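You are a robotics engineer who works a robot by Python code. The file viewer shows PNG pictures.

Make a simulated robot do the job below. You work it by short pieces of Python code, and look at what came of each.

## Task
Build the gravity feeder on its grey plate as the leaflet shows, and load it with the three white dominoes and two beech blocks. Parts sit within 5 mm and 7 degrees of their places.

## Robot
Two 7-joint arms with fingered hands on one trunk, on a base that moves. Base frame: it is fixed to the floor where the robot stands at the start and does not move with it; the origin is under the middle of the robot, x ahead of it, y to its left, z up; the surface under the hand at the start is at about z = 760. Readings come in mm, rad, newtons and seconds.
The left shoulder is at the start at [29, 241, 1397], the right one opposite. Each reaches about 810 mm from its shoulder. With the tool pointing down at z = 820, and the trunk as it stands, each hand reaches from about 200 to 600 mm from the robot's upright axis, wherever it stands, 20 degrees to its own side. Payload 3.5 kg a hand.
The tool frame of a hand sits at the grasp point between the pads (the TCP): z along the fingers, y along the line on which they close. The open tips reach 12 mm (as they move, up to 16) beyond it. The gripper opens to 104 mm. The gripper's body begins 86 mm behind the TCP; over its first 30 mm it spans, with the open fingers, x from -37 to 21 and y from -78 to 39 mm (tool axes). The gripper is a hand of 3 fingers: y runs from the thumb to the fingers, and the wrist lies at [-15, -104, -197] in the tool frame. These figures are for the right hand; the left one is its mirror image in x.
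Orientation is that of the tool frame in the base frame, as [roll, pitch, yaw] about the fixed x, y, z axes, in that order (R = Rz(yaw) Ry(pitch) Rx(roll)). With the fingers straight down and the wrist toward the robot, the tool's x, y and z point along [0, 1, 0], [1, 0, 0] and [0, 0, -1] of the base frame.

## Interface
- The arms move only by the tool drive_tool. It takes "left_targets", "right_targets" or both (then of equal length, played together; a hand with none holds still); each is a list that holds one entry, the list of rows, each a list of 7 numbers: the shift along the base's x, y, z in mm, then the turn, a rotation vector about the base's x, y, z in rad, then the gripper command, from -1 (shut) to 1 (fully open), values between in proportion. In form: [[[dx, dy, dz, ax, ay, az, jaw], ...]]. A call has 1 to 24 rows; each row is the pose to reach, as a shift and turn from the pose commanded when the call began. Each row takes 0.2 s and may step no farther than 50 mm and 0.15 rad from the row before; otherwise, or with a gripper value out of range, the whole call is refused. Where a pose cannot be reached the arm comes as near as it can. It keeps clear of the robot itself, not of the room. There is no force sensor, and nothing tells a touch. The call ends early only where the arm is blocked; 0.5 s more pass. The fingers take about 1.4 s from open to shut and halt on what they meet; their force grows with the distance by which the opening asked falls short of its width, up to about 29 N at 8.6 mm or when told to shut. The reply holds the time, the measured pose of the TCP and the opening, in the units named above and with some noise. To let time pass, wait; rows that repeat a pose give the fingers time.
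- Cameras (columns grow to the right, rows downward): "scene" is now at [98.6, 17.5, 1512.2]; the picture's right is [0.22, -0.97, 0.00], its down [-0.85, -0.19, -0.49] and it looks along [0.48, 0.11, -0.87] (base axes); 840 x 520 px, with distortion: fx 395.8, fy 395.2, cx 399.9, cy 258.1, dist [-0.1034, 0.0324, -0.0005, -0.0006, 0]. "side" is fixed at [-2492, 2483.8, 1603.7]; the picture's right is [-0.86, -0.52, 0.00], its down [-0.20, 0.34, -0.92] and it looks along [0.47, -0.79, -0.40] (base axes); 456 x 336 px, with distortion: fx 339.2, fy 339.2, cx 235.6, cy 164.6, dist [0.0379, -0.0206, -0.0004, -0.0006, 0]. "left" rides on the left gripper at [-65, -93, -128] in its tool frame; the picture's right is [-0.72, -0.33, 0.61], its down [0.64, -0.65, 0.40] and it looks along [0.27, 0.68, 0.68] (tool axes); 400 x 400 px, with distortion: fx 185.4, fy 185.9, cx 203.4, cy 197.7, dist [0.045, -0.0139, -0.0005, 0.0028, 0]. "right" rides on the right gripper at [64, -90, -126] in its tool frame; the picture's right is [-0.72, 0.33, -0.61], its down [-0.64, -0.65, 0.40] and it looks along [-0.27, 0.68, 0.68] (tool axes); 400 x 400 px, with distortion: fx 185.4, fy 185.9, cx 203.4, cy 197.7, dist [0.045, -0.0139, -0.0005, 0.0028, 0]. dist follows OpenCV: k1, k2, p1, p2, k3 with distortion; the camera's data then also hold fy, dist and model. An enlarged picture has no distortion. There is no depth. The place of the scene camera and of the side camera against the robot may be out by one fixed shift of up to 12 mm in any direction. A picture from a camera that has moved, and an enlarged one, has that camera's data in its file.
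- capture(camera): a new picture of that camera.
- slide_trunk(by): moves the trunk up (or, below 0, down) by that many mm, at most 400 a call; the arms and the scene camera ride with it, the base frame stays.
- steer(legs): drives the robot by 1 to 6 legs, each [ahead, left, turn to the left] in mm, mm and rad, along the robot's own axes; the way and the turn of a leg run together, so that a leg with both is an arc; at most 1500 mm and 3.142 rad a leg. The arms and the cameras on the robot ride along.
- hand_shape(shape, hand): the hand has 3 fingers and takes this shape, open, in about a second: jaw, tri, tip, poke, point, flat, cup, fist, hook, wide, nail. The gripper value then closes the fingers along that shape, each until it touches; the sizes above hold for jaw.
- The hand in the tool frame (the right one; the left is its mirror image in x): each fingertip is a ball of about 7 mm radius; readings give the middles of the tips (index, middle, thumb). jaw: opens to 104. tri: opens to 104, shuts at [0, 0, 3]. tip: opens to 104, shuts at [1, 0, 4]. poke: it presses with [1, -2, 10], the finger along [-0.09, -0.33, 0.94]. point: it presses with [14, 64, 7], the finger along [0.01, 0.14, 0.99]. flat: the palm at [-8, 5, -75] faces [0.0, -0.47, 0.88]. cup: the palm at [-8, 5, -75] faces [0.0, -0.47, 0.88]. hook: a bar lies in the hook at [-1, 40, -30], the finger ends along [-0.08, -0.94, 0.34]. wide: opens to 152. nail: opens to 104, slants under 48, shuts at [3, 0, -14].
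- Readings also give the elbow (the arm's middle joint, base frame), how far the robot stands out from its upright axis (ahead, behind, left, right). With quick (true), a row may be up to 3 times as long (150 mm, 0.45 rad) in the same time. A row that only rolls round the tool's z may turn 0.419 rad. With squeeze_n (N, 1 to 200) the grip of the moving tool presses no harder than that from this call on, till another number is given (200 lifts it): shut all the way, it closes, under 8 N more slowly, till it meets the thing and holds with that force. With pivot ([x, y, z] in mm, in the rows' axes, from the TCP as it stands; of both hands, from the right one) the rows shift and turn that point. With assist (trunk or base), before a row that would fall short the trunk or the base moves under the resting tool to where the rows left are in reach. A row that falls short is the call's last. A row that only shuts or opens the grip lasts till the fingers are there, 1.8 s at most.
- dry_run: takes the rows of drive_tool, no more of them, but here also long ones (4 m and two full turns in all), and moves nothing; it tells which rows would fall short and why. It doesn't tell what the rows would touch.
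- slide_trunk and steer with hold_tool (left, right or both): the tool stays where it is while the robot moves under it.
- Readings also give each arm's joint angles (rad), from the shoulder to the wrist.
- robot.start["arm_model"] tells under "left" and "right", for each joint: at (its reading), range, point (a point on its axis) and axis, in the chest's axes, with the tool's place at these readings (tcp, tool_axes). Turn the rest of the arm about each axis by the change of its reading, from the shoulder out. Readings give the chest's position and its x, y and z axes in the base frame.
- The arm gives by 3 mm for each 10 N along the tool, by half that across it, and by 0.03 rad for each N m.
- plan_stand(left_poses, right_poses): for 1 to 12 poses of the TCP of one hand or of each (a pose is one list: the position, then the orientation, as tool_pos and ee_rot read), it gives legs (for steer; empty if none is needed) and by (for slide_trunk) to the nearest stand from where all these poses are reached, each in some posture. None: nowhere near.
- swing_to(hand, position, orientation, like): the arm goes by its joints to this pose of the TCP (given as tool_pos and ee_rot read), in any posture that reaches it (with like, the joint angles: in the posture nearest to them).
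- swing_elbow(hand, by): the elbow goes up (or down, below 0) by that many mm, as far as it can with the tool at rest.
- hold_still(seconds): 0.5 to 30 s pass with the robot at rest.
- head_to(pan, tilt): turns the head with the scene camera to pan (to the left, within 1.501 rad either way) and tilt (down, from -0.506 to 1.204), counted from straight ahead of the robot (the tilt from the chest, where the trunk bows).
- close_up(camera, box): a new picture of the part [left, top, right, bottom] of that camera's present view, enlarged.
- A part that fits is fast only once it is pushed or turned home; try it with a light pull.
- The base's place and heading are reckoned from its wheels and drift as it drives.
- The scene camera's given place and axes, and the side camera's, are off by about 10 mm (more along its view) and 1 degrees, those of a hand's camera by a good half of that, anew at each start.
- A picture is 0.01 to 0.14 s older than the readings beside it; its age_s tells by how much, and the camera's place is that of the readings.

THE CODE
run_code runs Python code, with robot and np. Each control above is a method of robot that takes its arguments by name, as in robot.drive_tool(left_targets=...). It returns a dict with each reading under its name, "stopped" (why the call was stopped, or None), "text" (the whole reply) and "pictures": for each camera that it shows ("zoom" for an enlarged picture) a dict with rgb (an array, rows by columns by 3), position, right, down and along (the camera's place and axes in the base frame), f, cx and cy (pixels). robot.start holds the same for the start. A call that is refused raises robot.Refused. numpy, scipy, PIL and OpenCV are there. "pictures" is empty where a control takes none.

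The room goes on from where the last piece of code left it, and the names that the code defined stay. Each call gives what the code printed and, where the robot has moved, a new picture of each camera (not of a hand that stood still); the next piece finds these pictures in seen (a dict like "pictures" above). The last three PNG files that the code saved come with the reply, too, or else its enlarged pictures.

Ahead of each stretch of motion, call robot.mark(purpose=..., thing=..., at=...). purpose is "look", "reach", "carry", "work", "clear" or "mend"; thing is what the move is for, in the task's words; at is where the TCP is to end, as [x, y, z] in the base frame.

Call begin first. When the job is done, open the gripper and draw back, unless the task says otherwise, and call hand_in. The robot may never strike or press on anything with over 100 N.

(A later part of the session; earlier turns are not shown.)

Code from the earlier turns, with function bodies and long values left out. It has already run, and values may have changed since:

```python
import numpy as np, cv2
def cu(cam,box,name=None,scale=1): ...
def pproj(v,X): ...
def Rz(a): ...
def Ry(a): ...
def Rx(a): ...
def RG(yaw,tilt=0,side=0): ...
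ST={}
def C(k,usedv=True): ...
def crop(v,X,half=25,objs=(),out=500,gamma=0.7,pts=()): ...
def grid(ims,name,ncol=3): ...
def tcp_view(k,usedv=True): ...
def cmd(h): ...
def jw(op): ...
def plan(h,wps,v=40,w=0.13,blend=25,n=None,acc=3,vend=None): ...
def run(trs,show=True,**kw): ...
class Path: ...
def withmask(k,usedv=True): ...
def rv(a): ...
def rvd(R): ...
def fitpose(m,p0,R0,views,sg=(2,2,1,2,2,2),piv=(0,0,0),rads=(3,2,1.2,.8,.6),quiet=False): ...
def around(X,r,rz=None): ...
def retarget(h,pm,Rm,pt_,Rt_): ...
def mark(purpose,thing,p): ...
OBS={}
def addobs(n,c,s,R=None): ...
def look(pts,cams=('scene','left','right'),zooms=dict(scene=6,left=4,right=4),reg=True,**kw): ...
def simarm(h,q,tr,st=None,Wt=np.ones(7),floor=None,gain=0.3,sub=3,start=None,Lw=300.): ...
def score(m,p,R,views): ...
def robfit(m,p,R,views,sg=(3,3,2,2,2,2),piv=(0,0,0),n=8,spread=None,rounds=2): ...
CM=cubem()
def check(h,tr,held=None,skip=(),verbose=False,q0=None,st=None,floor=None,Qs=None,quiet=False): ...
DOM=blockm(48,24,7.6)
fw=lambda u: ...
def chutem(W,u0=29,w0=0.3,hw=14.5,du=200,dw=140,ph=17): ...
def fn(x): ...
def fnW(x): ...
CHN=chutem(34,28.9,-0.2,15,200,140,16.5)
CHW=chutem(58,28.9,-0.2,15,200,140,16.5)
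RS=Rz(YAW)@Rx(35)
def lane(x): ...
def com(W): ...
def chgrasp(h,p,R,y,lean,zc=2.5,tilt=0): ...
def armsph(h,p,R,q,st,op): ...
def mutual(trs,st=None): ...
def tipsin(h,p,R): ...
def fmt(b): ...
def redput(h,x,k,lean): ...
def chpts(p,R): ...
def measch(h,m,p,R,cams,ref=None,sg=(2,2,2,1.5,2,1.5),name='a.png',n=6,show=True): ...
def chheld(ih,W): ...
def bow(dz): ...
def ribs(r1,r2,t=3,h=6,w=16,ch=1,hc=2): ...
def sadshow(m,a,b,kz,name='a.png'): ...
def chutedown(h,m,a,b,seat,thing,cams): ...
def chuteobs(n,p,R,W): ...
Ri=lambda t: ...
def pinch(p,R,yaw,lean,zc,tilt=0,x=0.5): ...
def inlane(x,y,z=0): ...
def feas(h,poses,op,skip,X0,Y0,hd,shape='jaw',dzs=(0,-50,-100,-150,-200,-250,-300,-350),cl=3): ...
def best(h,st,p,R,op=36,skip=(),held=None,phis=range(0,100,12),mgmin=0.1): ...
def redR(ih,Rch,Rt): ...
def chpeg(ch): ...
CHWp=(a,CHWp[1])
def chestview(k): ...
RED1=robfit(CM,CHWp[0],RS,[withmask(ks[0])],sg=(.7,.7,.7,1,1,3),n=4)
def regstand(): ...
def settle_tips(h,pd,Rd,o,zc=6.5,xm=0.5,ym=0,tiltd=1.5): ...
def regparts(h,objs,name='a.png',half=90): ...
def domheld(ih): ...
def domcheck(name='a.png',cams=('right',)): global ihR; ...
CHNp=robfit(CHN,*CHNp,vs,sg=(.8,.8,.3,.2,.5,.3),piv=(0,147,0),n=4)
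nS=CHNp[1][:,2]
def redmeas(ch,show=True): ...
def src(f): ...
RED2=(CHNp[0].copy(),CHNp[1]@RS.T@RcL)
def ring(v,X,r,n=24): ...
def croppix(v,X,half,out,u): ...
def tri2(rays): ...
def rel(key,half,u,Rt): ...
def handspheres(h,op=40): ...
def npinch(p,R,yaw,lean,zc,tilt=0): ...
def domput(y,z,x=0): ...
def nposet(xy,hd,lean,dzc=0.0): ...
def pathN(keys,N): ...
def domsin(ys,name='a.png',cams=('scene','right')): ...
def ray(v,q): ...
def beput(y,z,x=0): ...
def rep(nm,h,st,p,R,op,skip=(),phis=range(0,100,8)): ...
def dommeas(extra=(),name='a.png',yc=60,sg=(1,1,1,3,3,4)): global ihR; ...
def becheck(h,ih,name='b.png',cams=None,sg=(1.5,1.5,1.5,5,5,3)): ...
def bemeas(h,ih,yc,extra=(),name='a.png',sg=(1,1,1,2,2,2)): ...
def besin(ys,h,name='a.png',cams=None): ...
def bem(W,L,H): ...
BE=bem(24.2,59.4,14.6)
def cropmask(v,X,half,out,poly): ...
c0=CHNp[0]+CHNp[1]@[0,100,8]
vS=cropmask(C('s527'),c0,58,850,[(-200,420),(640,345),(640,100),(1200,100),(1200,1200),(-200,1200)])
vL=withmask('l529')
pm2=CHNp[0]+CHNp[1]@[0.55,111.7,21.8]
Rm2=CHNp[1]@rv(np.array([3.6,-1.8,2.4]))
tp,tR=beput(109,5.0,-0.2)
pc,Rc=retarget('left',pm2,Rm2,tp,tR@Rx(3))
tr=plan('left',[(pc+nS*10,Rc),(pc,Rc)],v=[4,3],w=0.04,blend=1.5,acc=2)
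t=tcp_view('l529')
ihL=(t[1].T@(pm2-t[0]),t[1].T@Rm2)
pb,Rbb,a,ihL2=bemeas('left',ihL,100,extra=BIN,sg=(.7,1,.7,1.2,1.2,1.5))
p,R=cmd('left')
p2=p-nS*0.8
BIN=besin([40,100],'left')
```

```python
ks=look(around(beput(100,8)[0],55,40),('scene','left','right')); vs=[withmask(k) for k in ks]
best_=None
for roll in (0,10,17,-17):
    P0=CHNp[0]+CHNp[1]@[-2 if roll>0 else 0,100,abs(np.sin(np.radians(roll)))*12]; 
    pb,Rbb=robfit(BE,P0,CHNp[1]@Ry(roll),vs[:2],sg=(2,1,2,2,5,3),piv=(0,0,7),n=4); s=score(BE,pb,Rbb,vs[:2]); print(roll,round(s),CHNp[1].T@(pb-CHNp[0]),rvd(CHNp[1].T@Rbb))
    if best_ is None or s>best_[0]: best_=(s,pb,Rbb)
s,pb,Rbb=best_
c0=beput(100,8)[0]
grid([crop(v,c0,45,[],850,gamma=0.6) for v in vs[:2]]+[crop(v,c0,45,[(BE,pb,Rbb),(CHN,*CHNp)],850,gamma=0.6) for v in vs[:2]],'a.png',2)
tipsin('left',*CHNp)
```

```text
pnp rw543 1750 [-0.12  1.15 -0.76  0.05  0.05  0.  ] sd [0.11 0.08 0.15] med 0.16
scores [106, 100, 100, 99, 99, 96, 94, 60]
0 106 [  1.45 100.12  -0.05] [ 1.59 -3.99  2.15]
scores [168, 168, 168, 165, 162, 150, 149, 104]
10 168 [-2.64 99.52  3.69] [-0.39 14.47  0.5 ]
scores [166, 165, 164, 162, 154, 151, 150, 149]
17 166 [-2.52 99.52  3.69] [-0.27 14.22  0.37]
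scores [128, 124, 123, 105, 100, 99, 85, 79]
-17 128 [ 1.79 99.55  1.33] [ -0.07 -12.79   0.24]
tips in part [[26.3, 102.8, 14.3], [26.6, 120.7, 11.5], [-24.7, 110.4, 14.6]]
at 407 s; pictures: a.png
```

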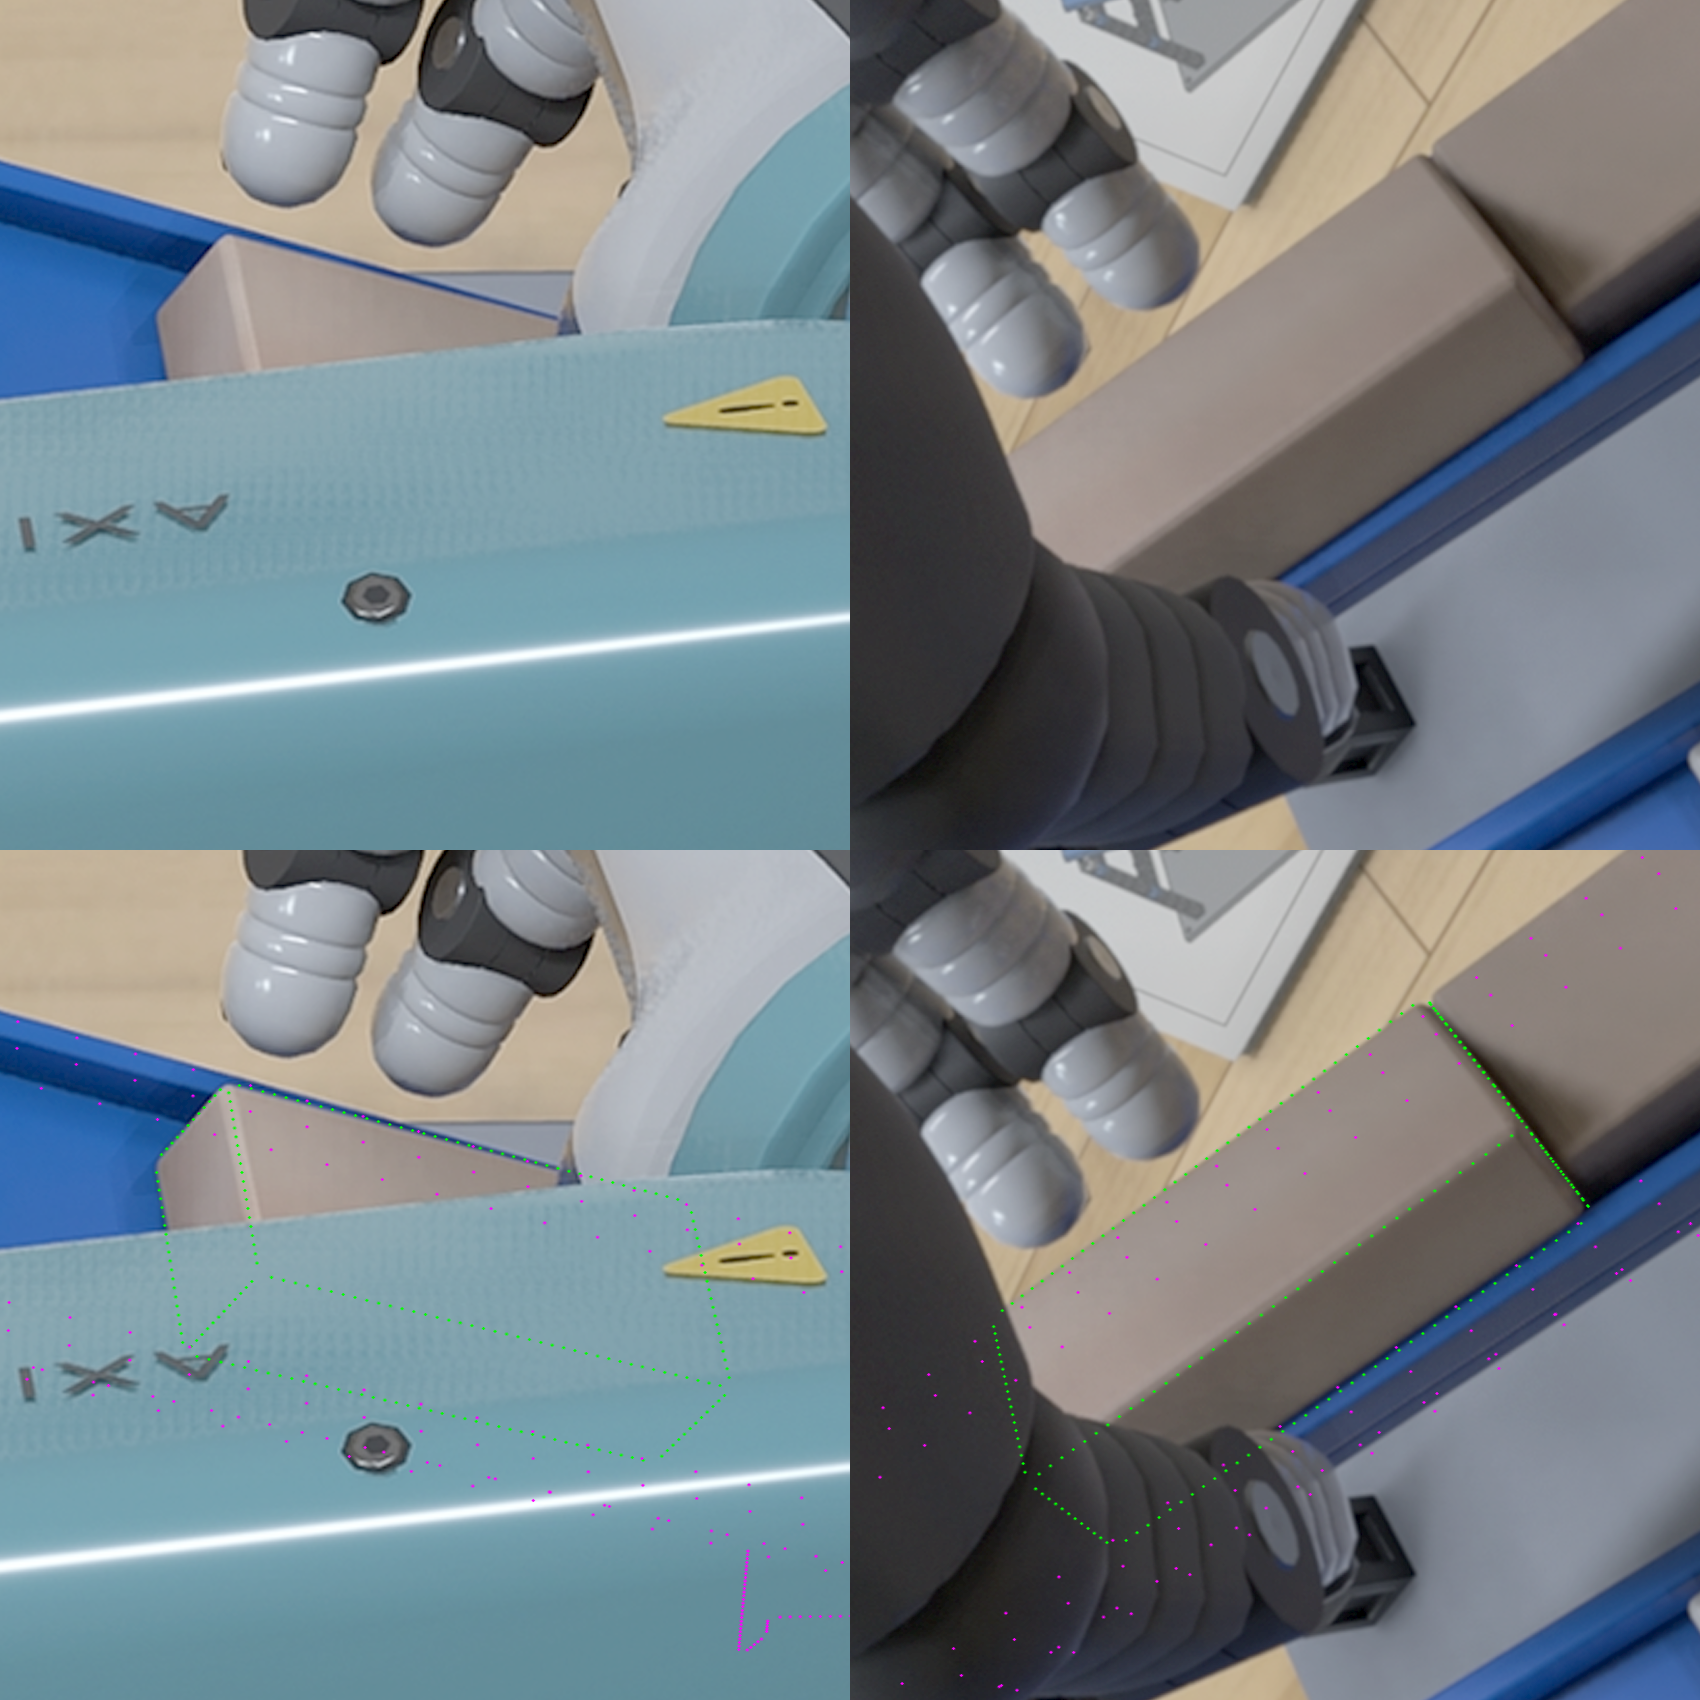

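```python
p,R=cmd('left'); Rn=CHNp[1]
pe=p+Rn@[7.5,-12,1.5]; mark('mend','beech block',pe)
tr=plan('left',[(p+Rn@[2,-12,1.5],R),(pe,R)],v=[6,2],blend=1.5,acc=2); check('left',tr); run({'left':tr})
def be2fit(name='a.png'):
    ks=look(around(beput(100,8)[0],55,40),('scene','left')); vs=[withmask(k) for k in ks]; best_=None
    for roll in (0,7,14):
        P0=CHNp[0]+CHNp[1]@[-roll/10,100,0.5+abs(np.sin(np.radians(roll)))*12]
        pb,Rbb=robfit(BE,P0,CHNp[1]@Ry(roll),vs,sg=(2,1,2,2,5,3),piv=(0,0,7),n=4); s=score(BE,pb,Rbb,vs); print(roll,round(s),CHNp[1].T@(pb-CHNp[0]),rvd(CHNp[1].T@Rbb))
        if best_ is None or s>best_[0]: best_=(s,pb,Rbb)
    s,pb,Rbb=best_; c0=beput(100,8)[0]
    grid([crop(v,c0,45,[],850,gamma=0.6) for v in vs]+[crop(v,c0,45,[(BE,pb,Rbb),(CHN,*CHNp)],850,gamma=0.6) for v in vs],name,2); tipsin('left',*CHNp); return pb,Rbb
pb,Rbb=be2fit()
```

```text
6 rows, end phi 48 q [ 0.68 -0.11 -1.49  1.28 -0.1  -1.78  1.17] {'mg': (0.19, 0), 'chest': (20.07, 2), 'N_f': (7.39, 0), 'N_w-1': (0.85, 5), 'N_w1': (2.6, 0), 'W_f': (15.83, 0), 'W_w1': (10.49, 0), 'domB': (38.67, 2), 'domC': (20.99, 2), 'beA': (19.2, 2)}
left cmd [467.77  91.7  900.26] err [ 0.51  0.25 -0.06] [-0.04 -0.28  0.01] w 34.8 tips [[-7.0, 25.5, 4.0], [11.1, 25.5, 5.0], [-0.4, -25.6, 2.6]] q [ 0.69 -0.11 -1.51  1.28 -0.08 -1.78  1.19] elb [ 303.  279. 1133.]
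right cmd [ 470. -205.  915.] err [ 0.01 -0.17  0.3 ] [ 0.03 -0.09 -0.07] w 98.5 tips [[5.9, 59.2, 2.8], [-11.2, 59.2, 3.8], [-0.3, -58.9, 2.0]] q [-0.13  0.22  0.21  1.93  0.52 -1.22 -0.45] elb [ 101. -214. 1075.]
t 408.6 chest [ 101.25   99.28 1367.9 ] stopped None
pnp sw545 1791 [ 0.14  0.09 -0.04 -0.01  0.01 -0.  ] sd [0.28 0.19 0.18] med 0.15
pnp lw547 1534 [0.45 0.75 0.58 0.1  0.01 0.19] sd [0.08 0.15 0.18] med 0.2
scores [153, 152, 152, 152, 151, 149, 95, 71]
0 153 [  1.73 100.87   1.78] [ 1.16 -1.36  0.16]
scores [153, 152, 152, 147, 145, 137, 80, 71]
7 153 [  1.72 100.87   1.78] [ 1.2  -1.31  0.19]
scores [122, 121, 121, 120, 119, 118, 108, 69]
14 122 [ -0.3  100.72   3.32] [ 0.89 10.25  0.27]
tips in part [[34.0, 90.3, 15.9], [34.3, 108.2, 13.1], [-17.0, 97.9, 16.2]]
at 409 s; pictures: scene, left, side, a.png
```

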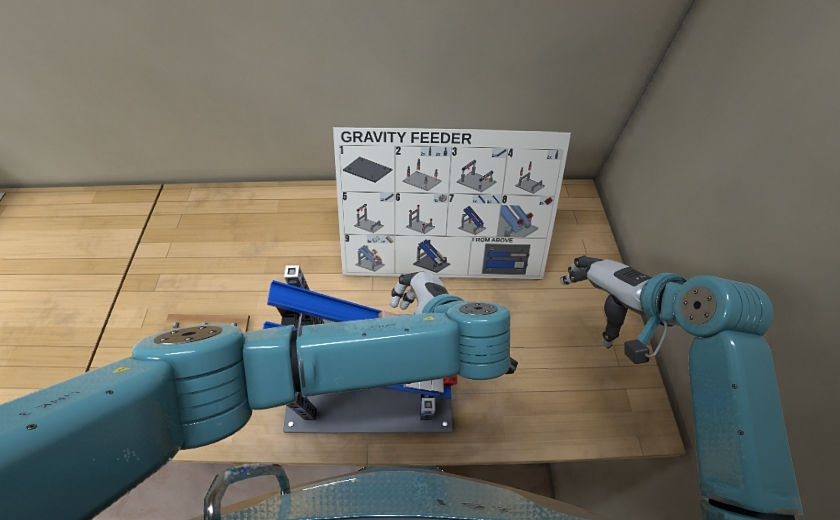

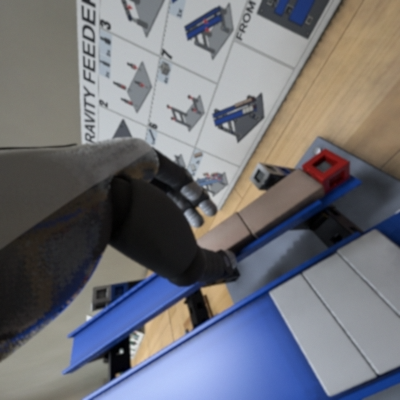

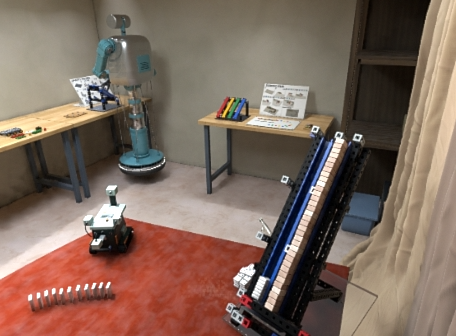

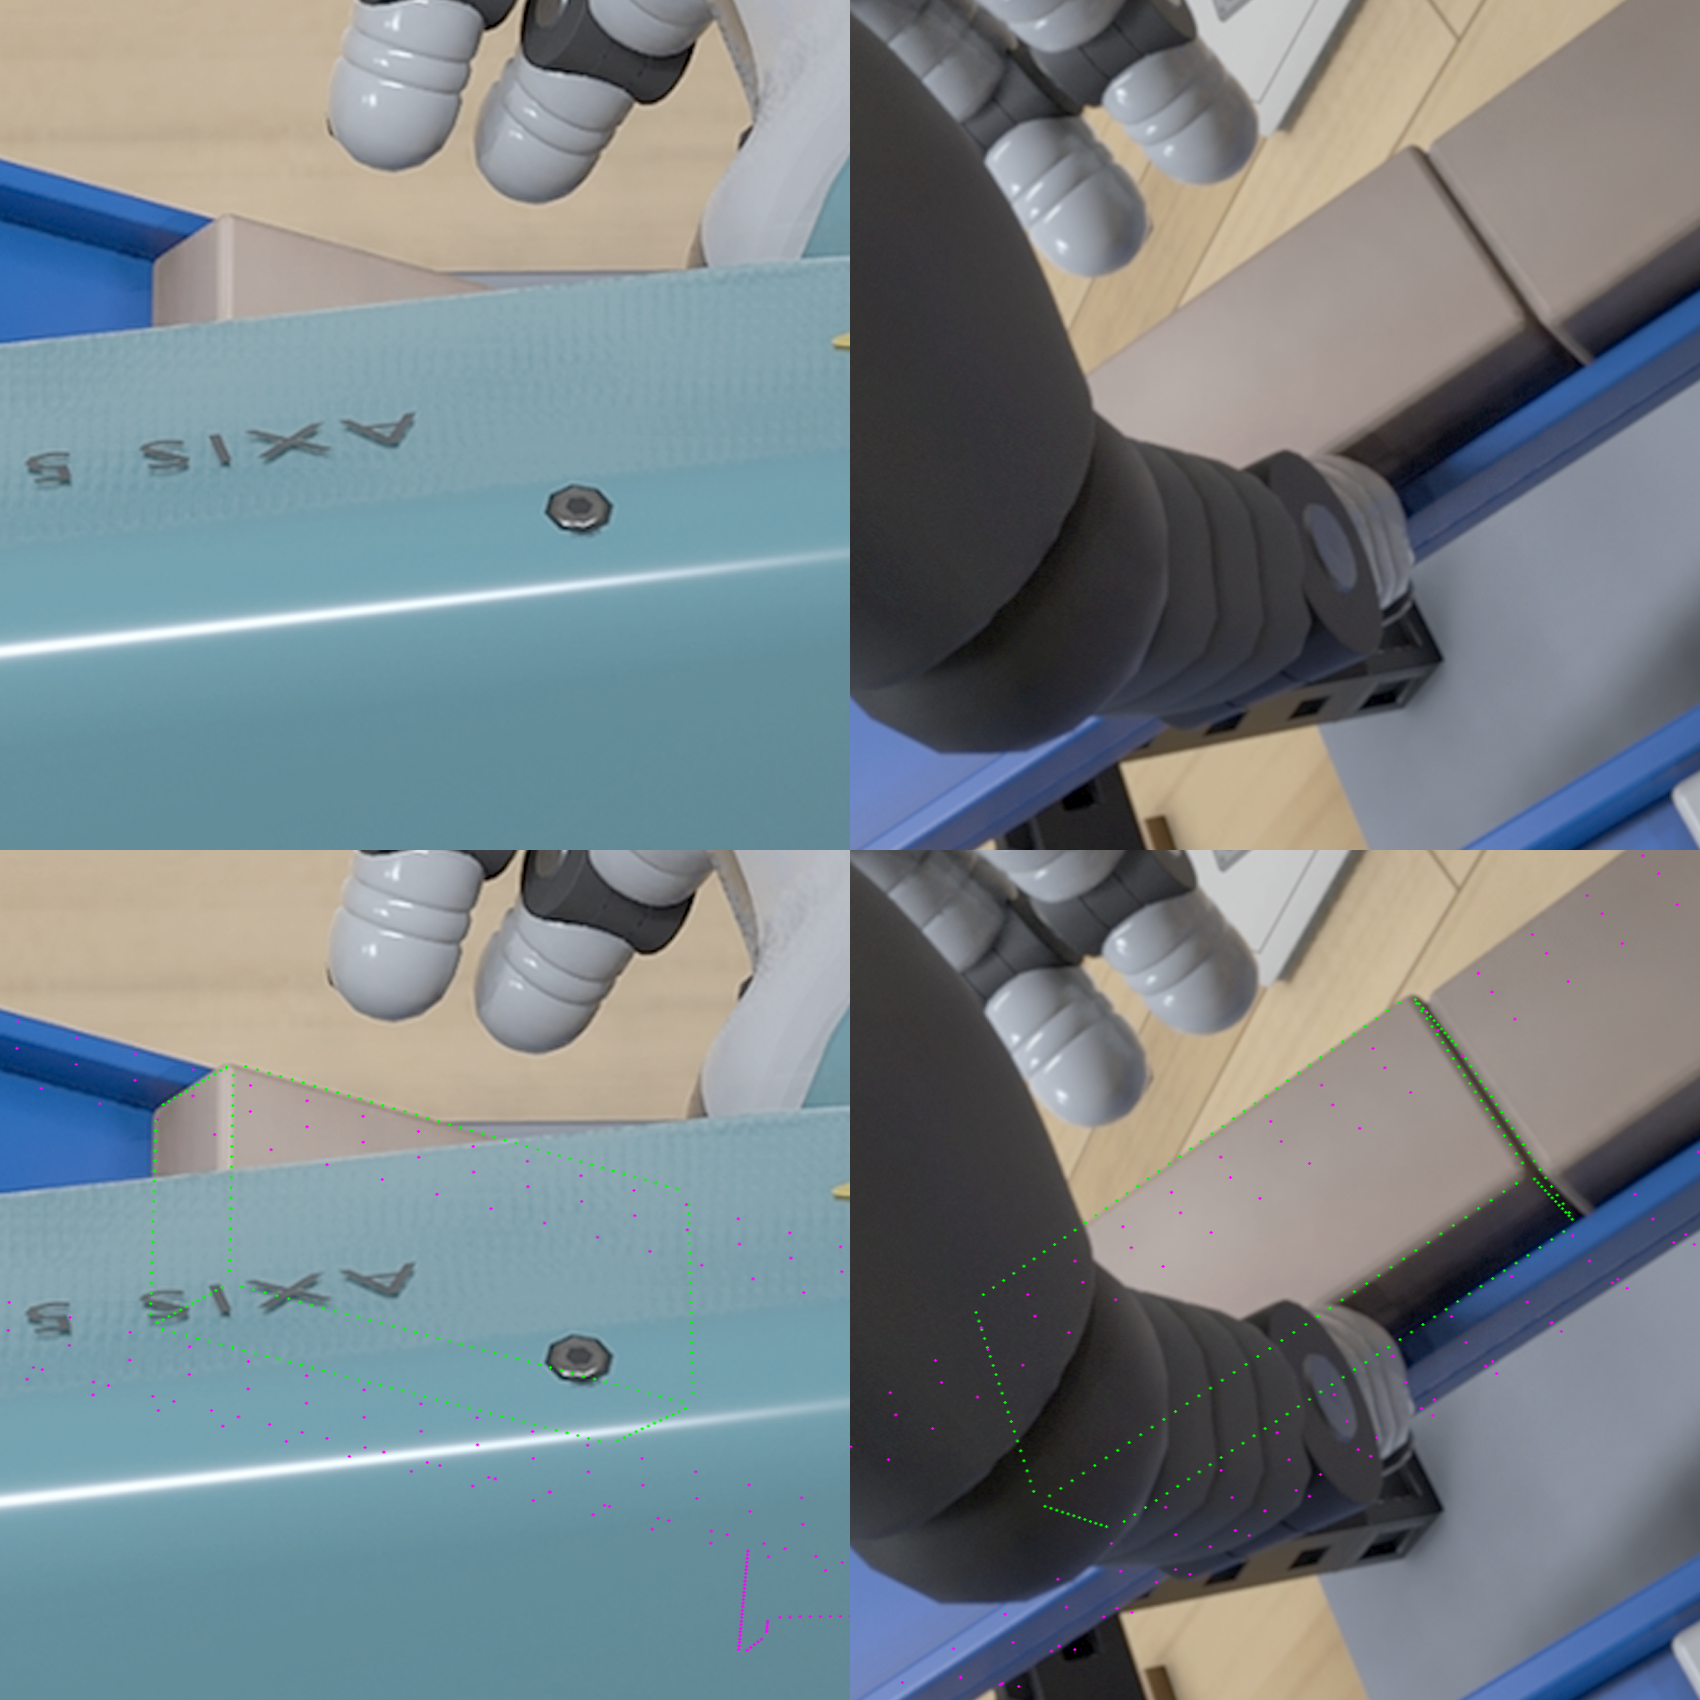

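```python
addobs('beB',CHNp[0]+CHNp[1]@[1,100,7.5],(24.5,60,15),CHNp[1])
p,R=cmd('left'); pend=np.array([560,370,1085.])
wp=[(p+Rn@[-5,0,0],R),(p+Rn@[-5,0,36],Rx(-3)@R,jw(40)),((505,130,985),RG(1,0,14),jw(60)),((540,252,1072),RG(3,0,2),jw(85)),(pend,RG(6,0,-4),1.0)]
tr=plan('left',wp,v=[4,12,30,38,38],blend=[2,12,40,50]); print(len(tr))
check('left',tr,verbose=False); check('left',tr[4:],q0=simarm('left',ST['left_joint angles'],tr[:4])[-1])
print([np.round(Rn.T@(t_[0]-p),1).tolist() for t_ in tr[:6]])
assert check.worst['mg'][0]>0.05 and mutual({'left':tr})>40
assert min(v[0] for k,v in check.worst.items() if k!='mg')>3
mark('clear','beech block',pend)
run({'left':tr})
```

```text
17
17 rows, end phi 65 q [ 0.65  0.95 -0.69  2.07  0.65 -1.38  0.95] {'mg': (0.16, 5), 'chest': (23.12, 1), 'N_f': (7.96, 0), 'N_w-1': (1.08, 0), 'N_w1': (6.1, 1), 'W_f': (19.23, 1), 'W_w1': (12.95, 1), 'domB': (38.94, 1), 'domC': (21.49, 1), 'beA': (19.7, 1), 'beB': (0.12, 0)}
13 rows, end phi 65 q [ 0.65  0.95 -0.69  2.07  0.65 -1.38  0.95] {'mg': (0.16, 1), 'chest': (26.36, 0), 'N_f': (37.82, 0), 'N_w-1': (31.93, 0), 'N_w1': (31.19, 0), 'W_f': (42.03, 0), 'W_w1': (35.66, 0), 'domC': (41.66, 0), 'beA': (34.82, 0), 'beB': (25.98, 0)}
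[[-1.3, 0.0, 0.0], [-3.8, 0.0, 0.1], [-5.0, 0.0, 8.2], [-5.0, -0.0, 19.8], [-4.5, 1.0, 30.4], [3.1, 15.4, 38.2]]
mutual 81 4
left cmd [ 560.  370. 1085.] err [-0.25 -0.41  2.3 ] [ 0.16 -0.02  0.07] w 97.0 tips [[-6.1, 57.6, 2.0], [11.6, 59.0, 4.0], [0.8, -59.3, 2.0]] q [ 0.72  0.99 -0.79  2.08  0.67 -1.35  1.  ] elb [ 256.  579. 1240.]
right cmd [ 470. -205.  915.] err [ 0.02 -0.07  0.3 ] [ 0.03 -0.09 -0.07] w 98.5 tips [[5.9, 59.2, 2.8], [-11.2, 59.2, 3.8], [-0.3, -58.9, 2.0]] q [-0.13  0.22  0.21  1.93  0.52 -1.22 -0.45] elb [  99. -212. 1072.]
t 412.4 chest [ 101.28   99.48 1367.6 ] stopped None
at 413 s; pictures: scene, left, side
```

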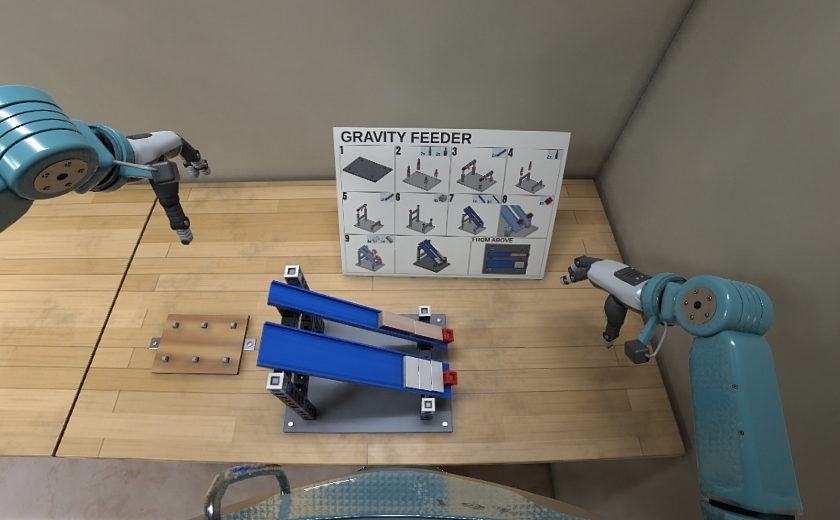

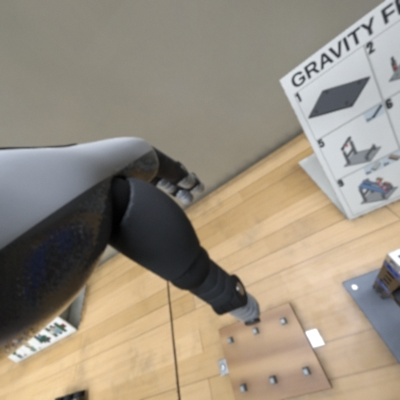

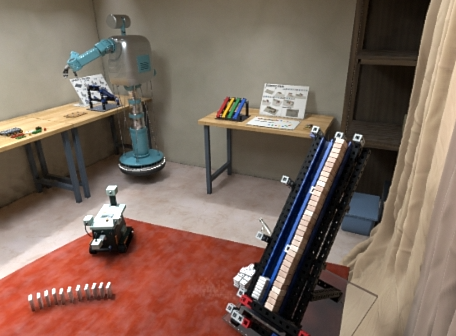

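```python
ks=look([lane(x)+RS@[0,y,z] for x in(-110,110) for y in(-40,320) for z in(-60,30)],('scene',)); vS=C(ks[0])
kr=look(around(lane(0)+RS@[0,40,0],90),('right',))[0]; vR=C(kr)
objs=[]
for nm,ch,m in(('wide',CHWp,CHW),('narrow',CHNp,CHN)):
    a,b=fitpose(m,*ch,[vS],sg=(1,.5,.3,.05,.3,.3),piv=(0,0,0),rads=(1.5,1,.6),quiet=True); print(nm,RS.T@(a-lane(-36 if nm=='wide' else 36)),rvd(RS.T@b))
for y in(22,46,70):
    pd,Rd=robfit(DOM,*domput(y,0.7),[vS],sg=(1.5,1.5,.3,1,1,3),piv=(0,0,4),n=4); objs.append((DOM,pd,Rd)); print('dom',CHWp[1].T@(pd-CHWp[0]),rvd(CHWp[1].T@Rd@Rz(-90)))
for y in(40,100):
    pb,Rb_=robfit(BE,*beput(y,0.5,0.8),[vS],sg=(1.5,1.5,.3,1,3,2),piv=(0,0,7),n=4); objs.append((BE,pb,Rb_)); print('be',CHNp[1].T@(pb-CHNp[0]),rvd(CHNp[1].T@Rb_))
caps=[(CM,OBS[n]['c']-[0,0,10],OBS[n]['R']) for n in('capN','capF','capNR','capFR')]
c0=lane(0)+RS@[0,60,0]
grid([crop(vS,c0,95,[],850,gamma=0.7),crop(vS,c0,95,objs+[(CM,*RED1),(CM,*RED2)]+caps[2:],850,gamma=0.7),crop(vS,lane(0)+RS@[0,265,0],105,caps[:2]+[(CHN,*CHNp),(CHW,*CHWp)],850,gamma=0.7),crop(vR,lane(20)+RS@[0,30,0],80,[],850,gamma=0.6)],'a.png',2)
v2=cu('side',[70,72,130,117],'t.png',2)
v3=cu('scene',[130,240,480,457],'s.png',2)
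```

```text
pnp sw549 1800 [ 0.12  0.03 -0.03 -0.01  0.01  0.  ] sd [0.24 0.18 0.13] med 0.15
pnp rw551 1751 [ 0.    1.03 -0.69  0.06  0.06  0.01] sd [0.11 0.08 0.15] med 0.16
wide [-0.93 -0.09 -0.25] [0.01 0.31 0.09]
narrow [ 0.21  0.32 -0.64] [0.12 0.36 0.13]
scores [106, 106, 105, 104, 104, 103, 100, 86]
dom [ 1.05 21.48  1.12] [ 0.44 -0.68  0.08]
scores [99, 99, 98, 98, 96, 95, 93, 75]
dom [ 0.16 45.19  0.82] [-0.92 -0.85  0.2 ]
scores [123, 123, 122, 119, 114, 110, 108, 103]
dom [ 0.2  69.99  0.98] [-1.   -1.53  0.63]
scores [130, 130, 130, 130, 130, 129, 126, 122]
be [ 1.48 40.24  0.43] [-0.5  -2.74  0.53]
scores [174, 170, 161, 159, 156, 155, 151, 80]
be [  2.11 100.44   0.6 ] [ 1.93 -2.17  0.7 ]
at 434 s; pictures: a.png, t.png, s.png
```

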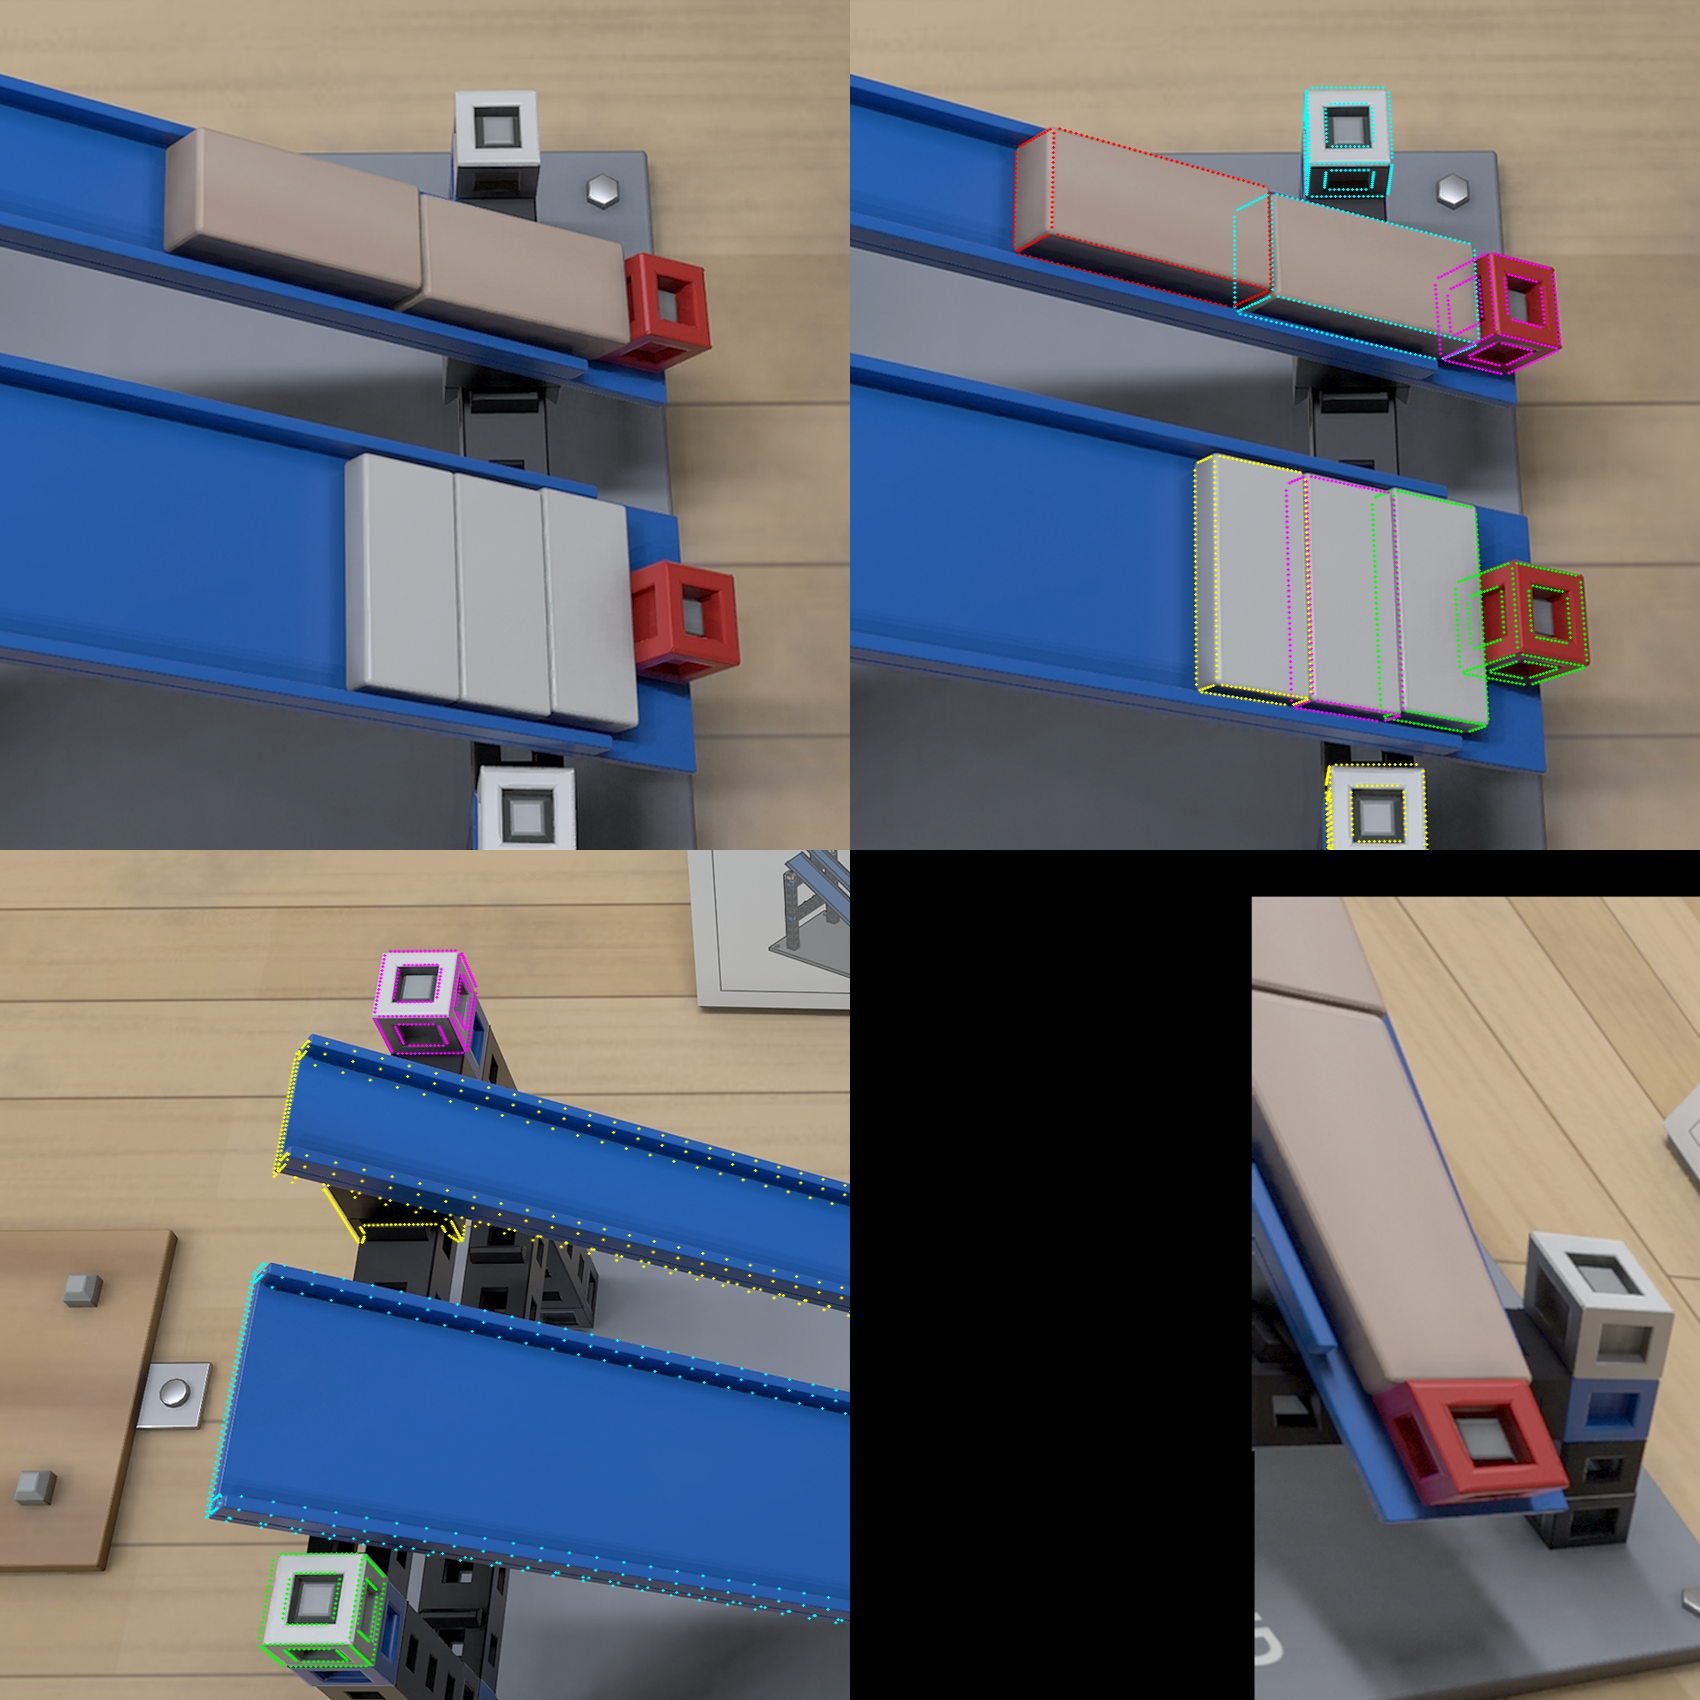

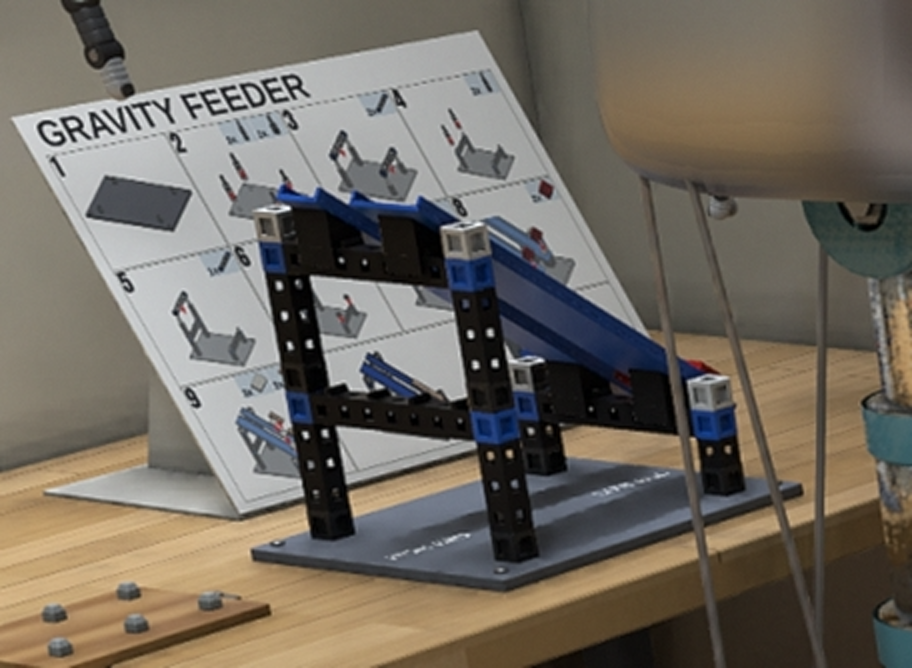

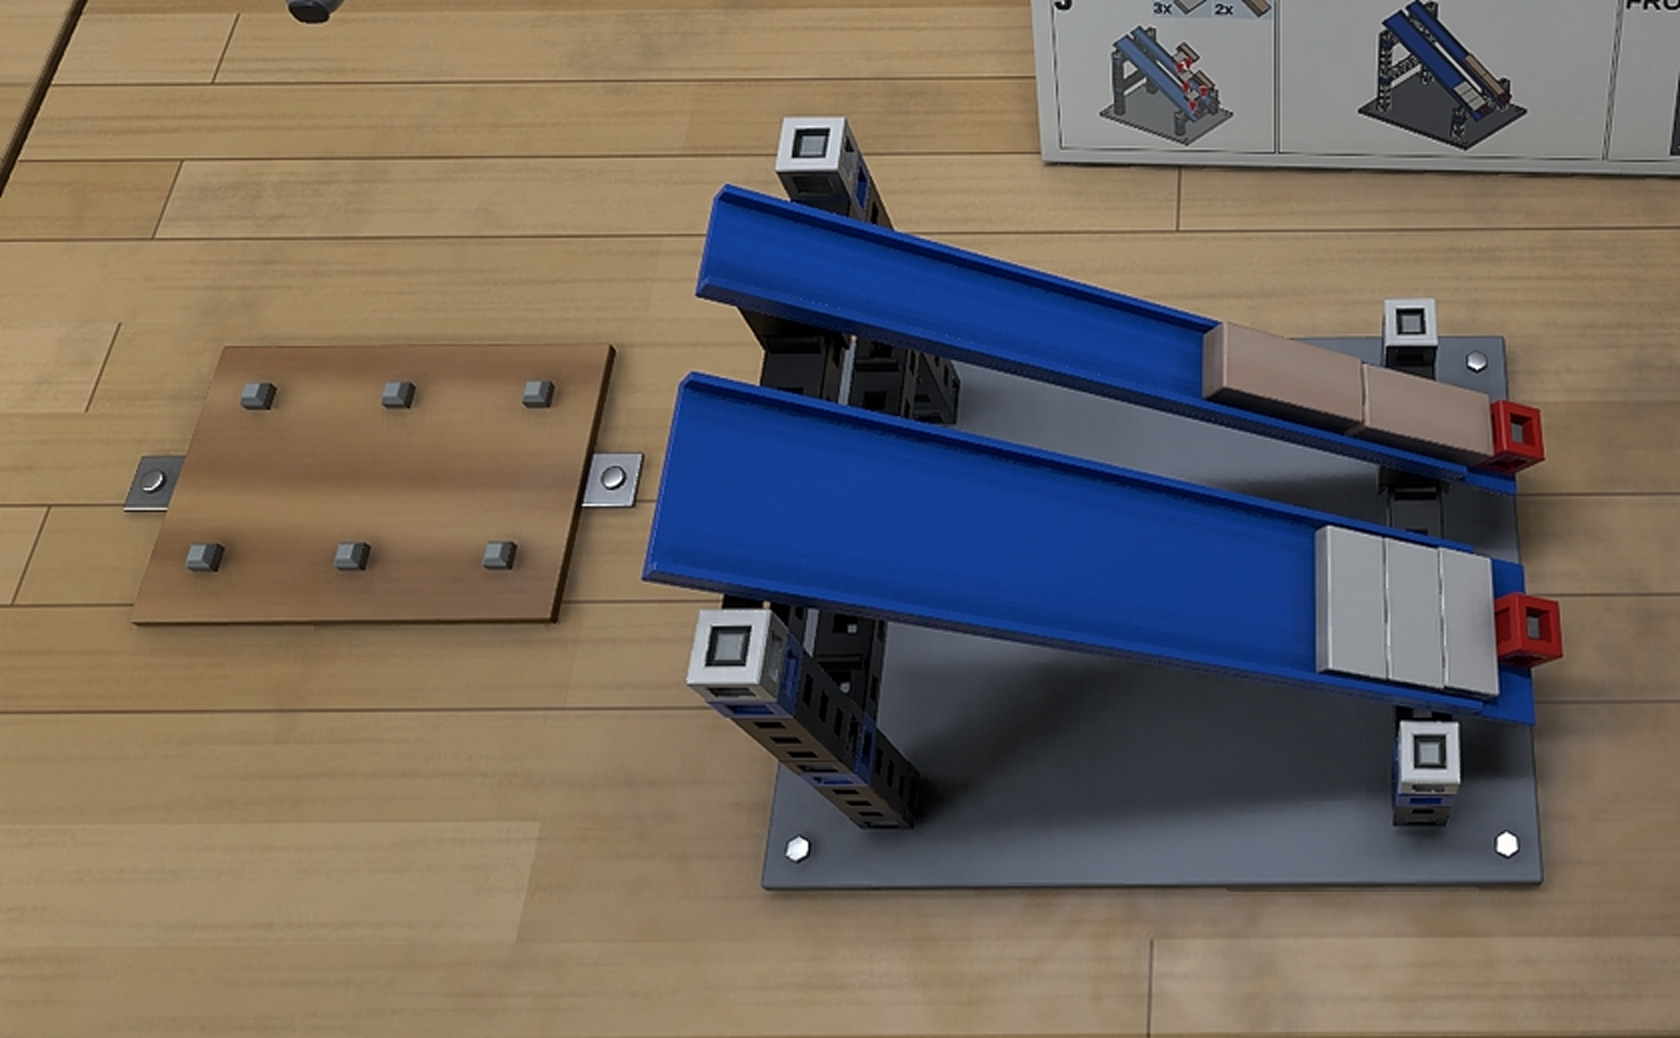

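```python
ks2=look([lane(x)+RS@[0,y,z] for x in(-110,110) for y in(-40,320) for z in(-60,30)],('scene',)); vS2=C(ks2[0])
kr2=look(around(lane(20)+RS@[0,60,0],90),('right',))[0]; vR2=C(kr2)
c1=beput(75,7)[0]
A=crop(vS,c1,75,[],850,gamma=0.7); B=crop(vS2,c1,75,[],850,gamma=0.7)
A2=crop(vS,lane(0)+RS@[0,150,0],190,[],850,gamma=0.7); B2=crop(vS2,lane(0)+RS@[0,150,0],190,[],850,gamma=0.7)
df=lambda A,B:np.clip(np.abs(A.astype(int)-B.astype(int))*4,0,255).astype(np.uint8)
for y in(40,100):
    pb,Rb_=robfit(BE,*beput(y,0.5,0.8),[vS2,vR2],sg=(1.5,1.5,1,1.5,3,2),piv=(0,0,7),n=4); print('be',CHNp[1].T@(pb-CHNp[0]),rvd(CHNp[1].T@Rb_))
grid([B,df(A,B),df(A2,B2),crop(vR2,c1,55,[],850,gamma=0.6)],'a.png',2)
```

```text
scores [207, 206, 204, 202, 202, 201, 196, 136]
be [ 1.91 40.69  0.18] [-0.55 -3.42  0.71]
scores [195, 194, 194, 193, 172, 171, 169, 167]
be [  1.9  100.85   1.04] [ 2.3 -2.2  0.9]
at 445 s; pictures: a.png
```

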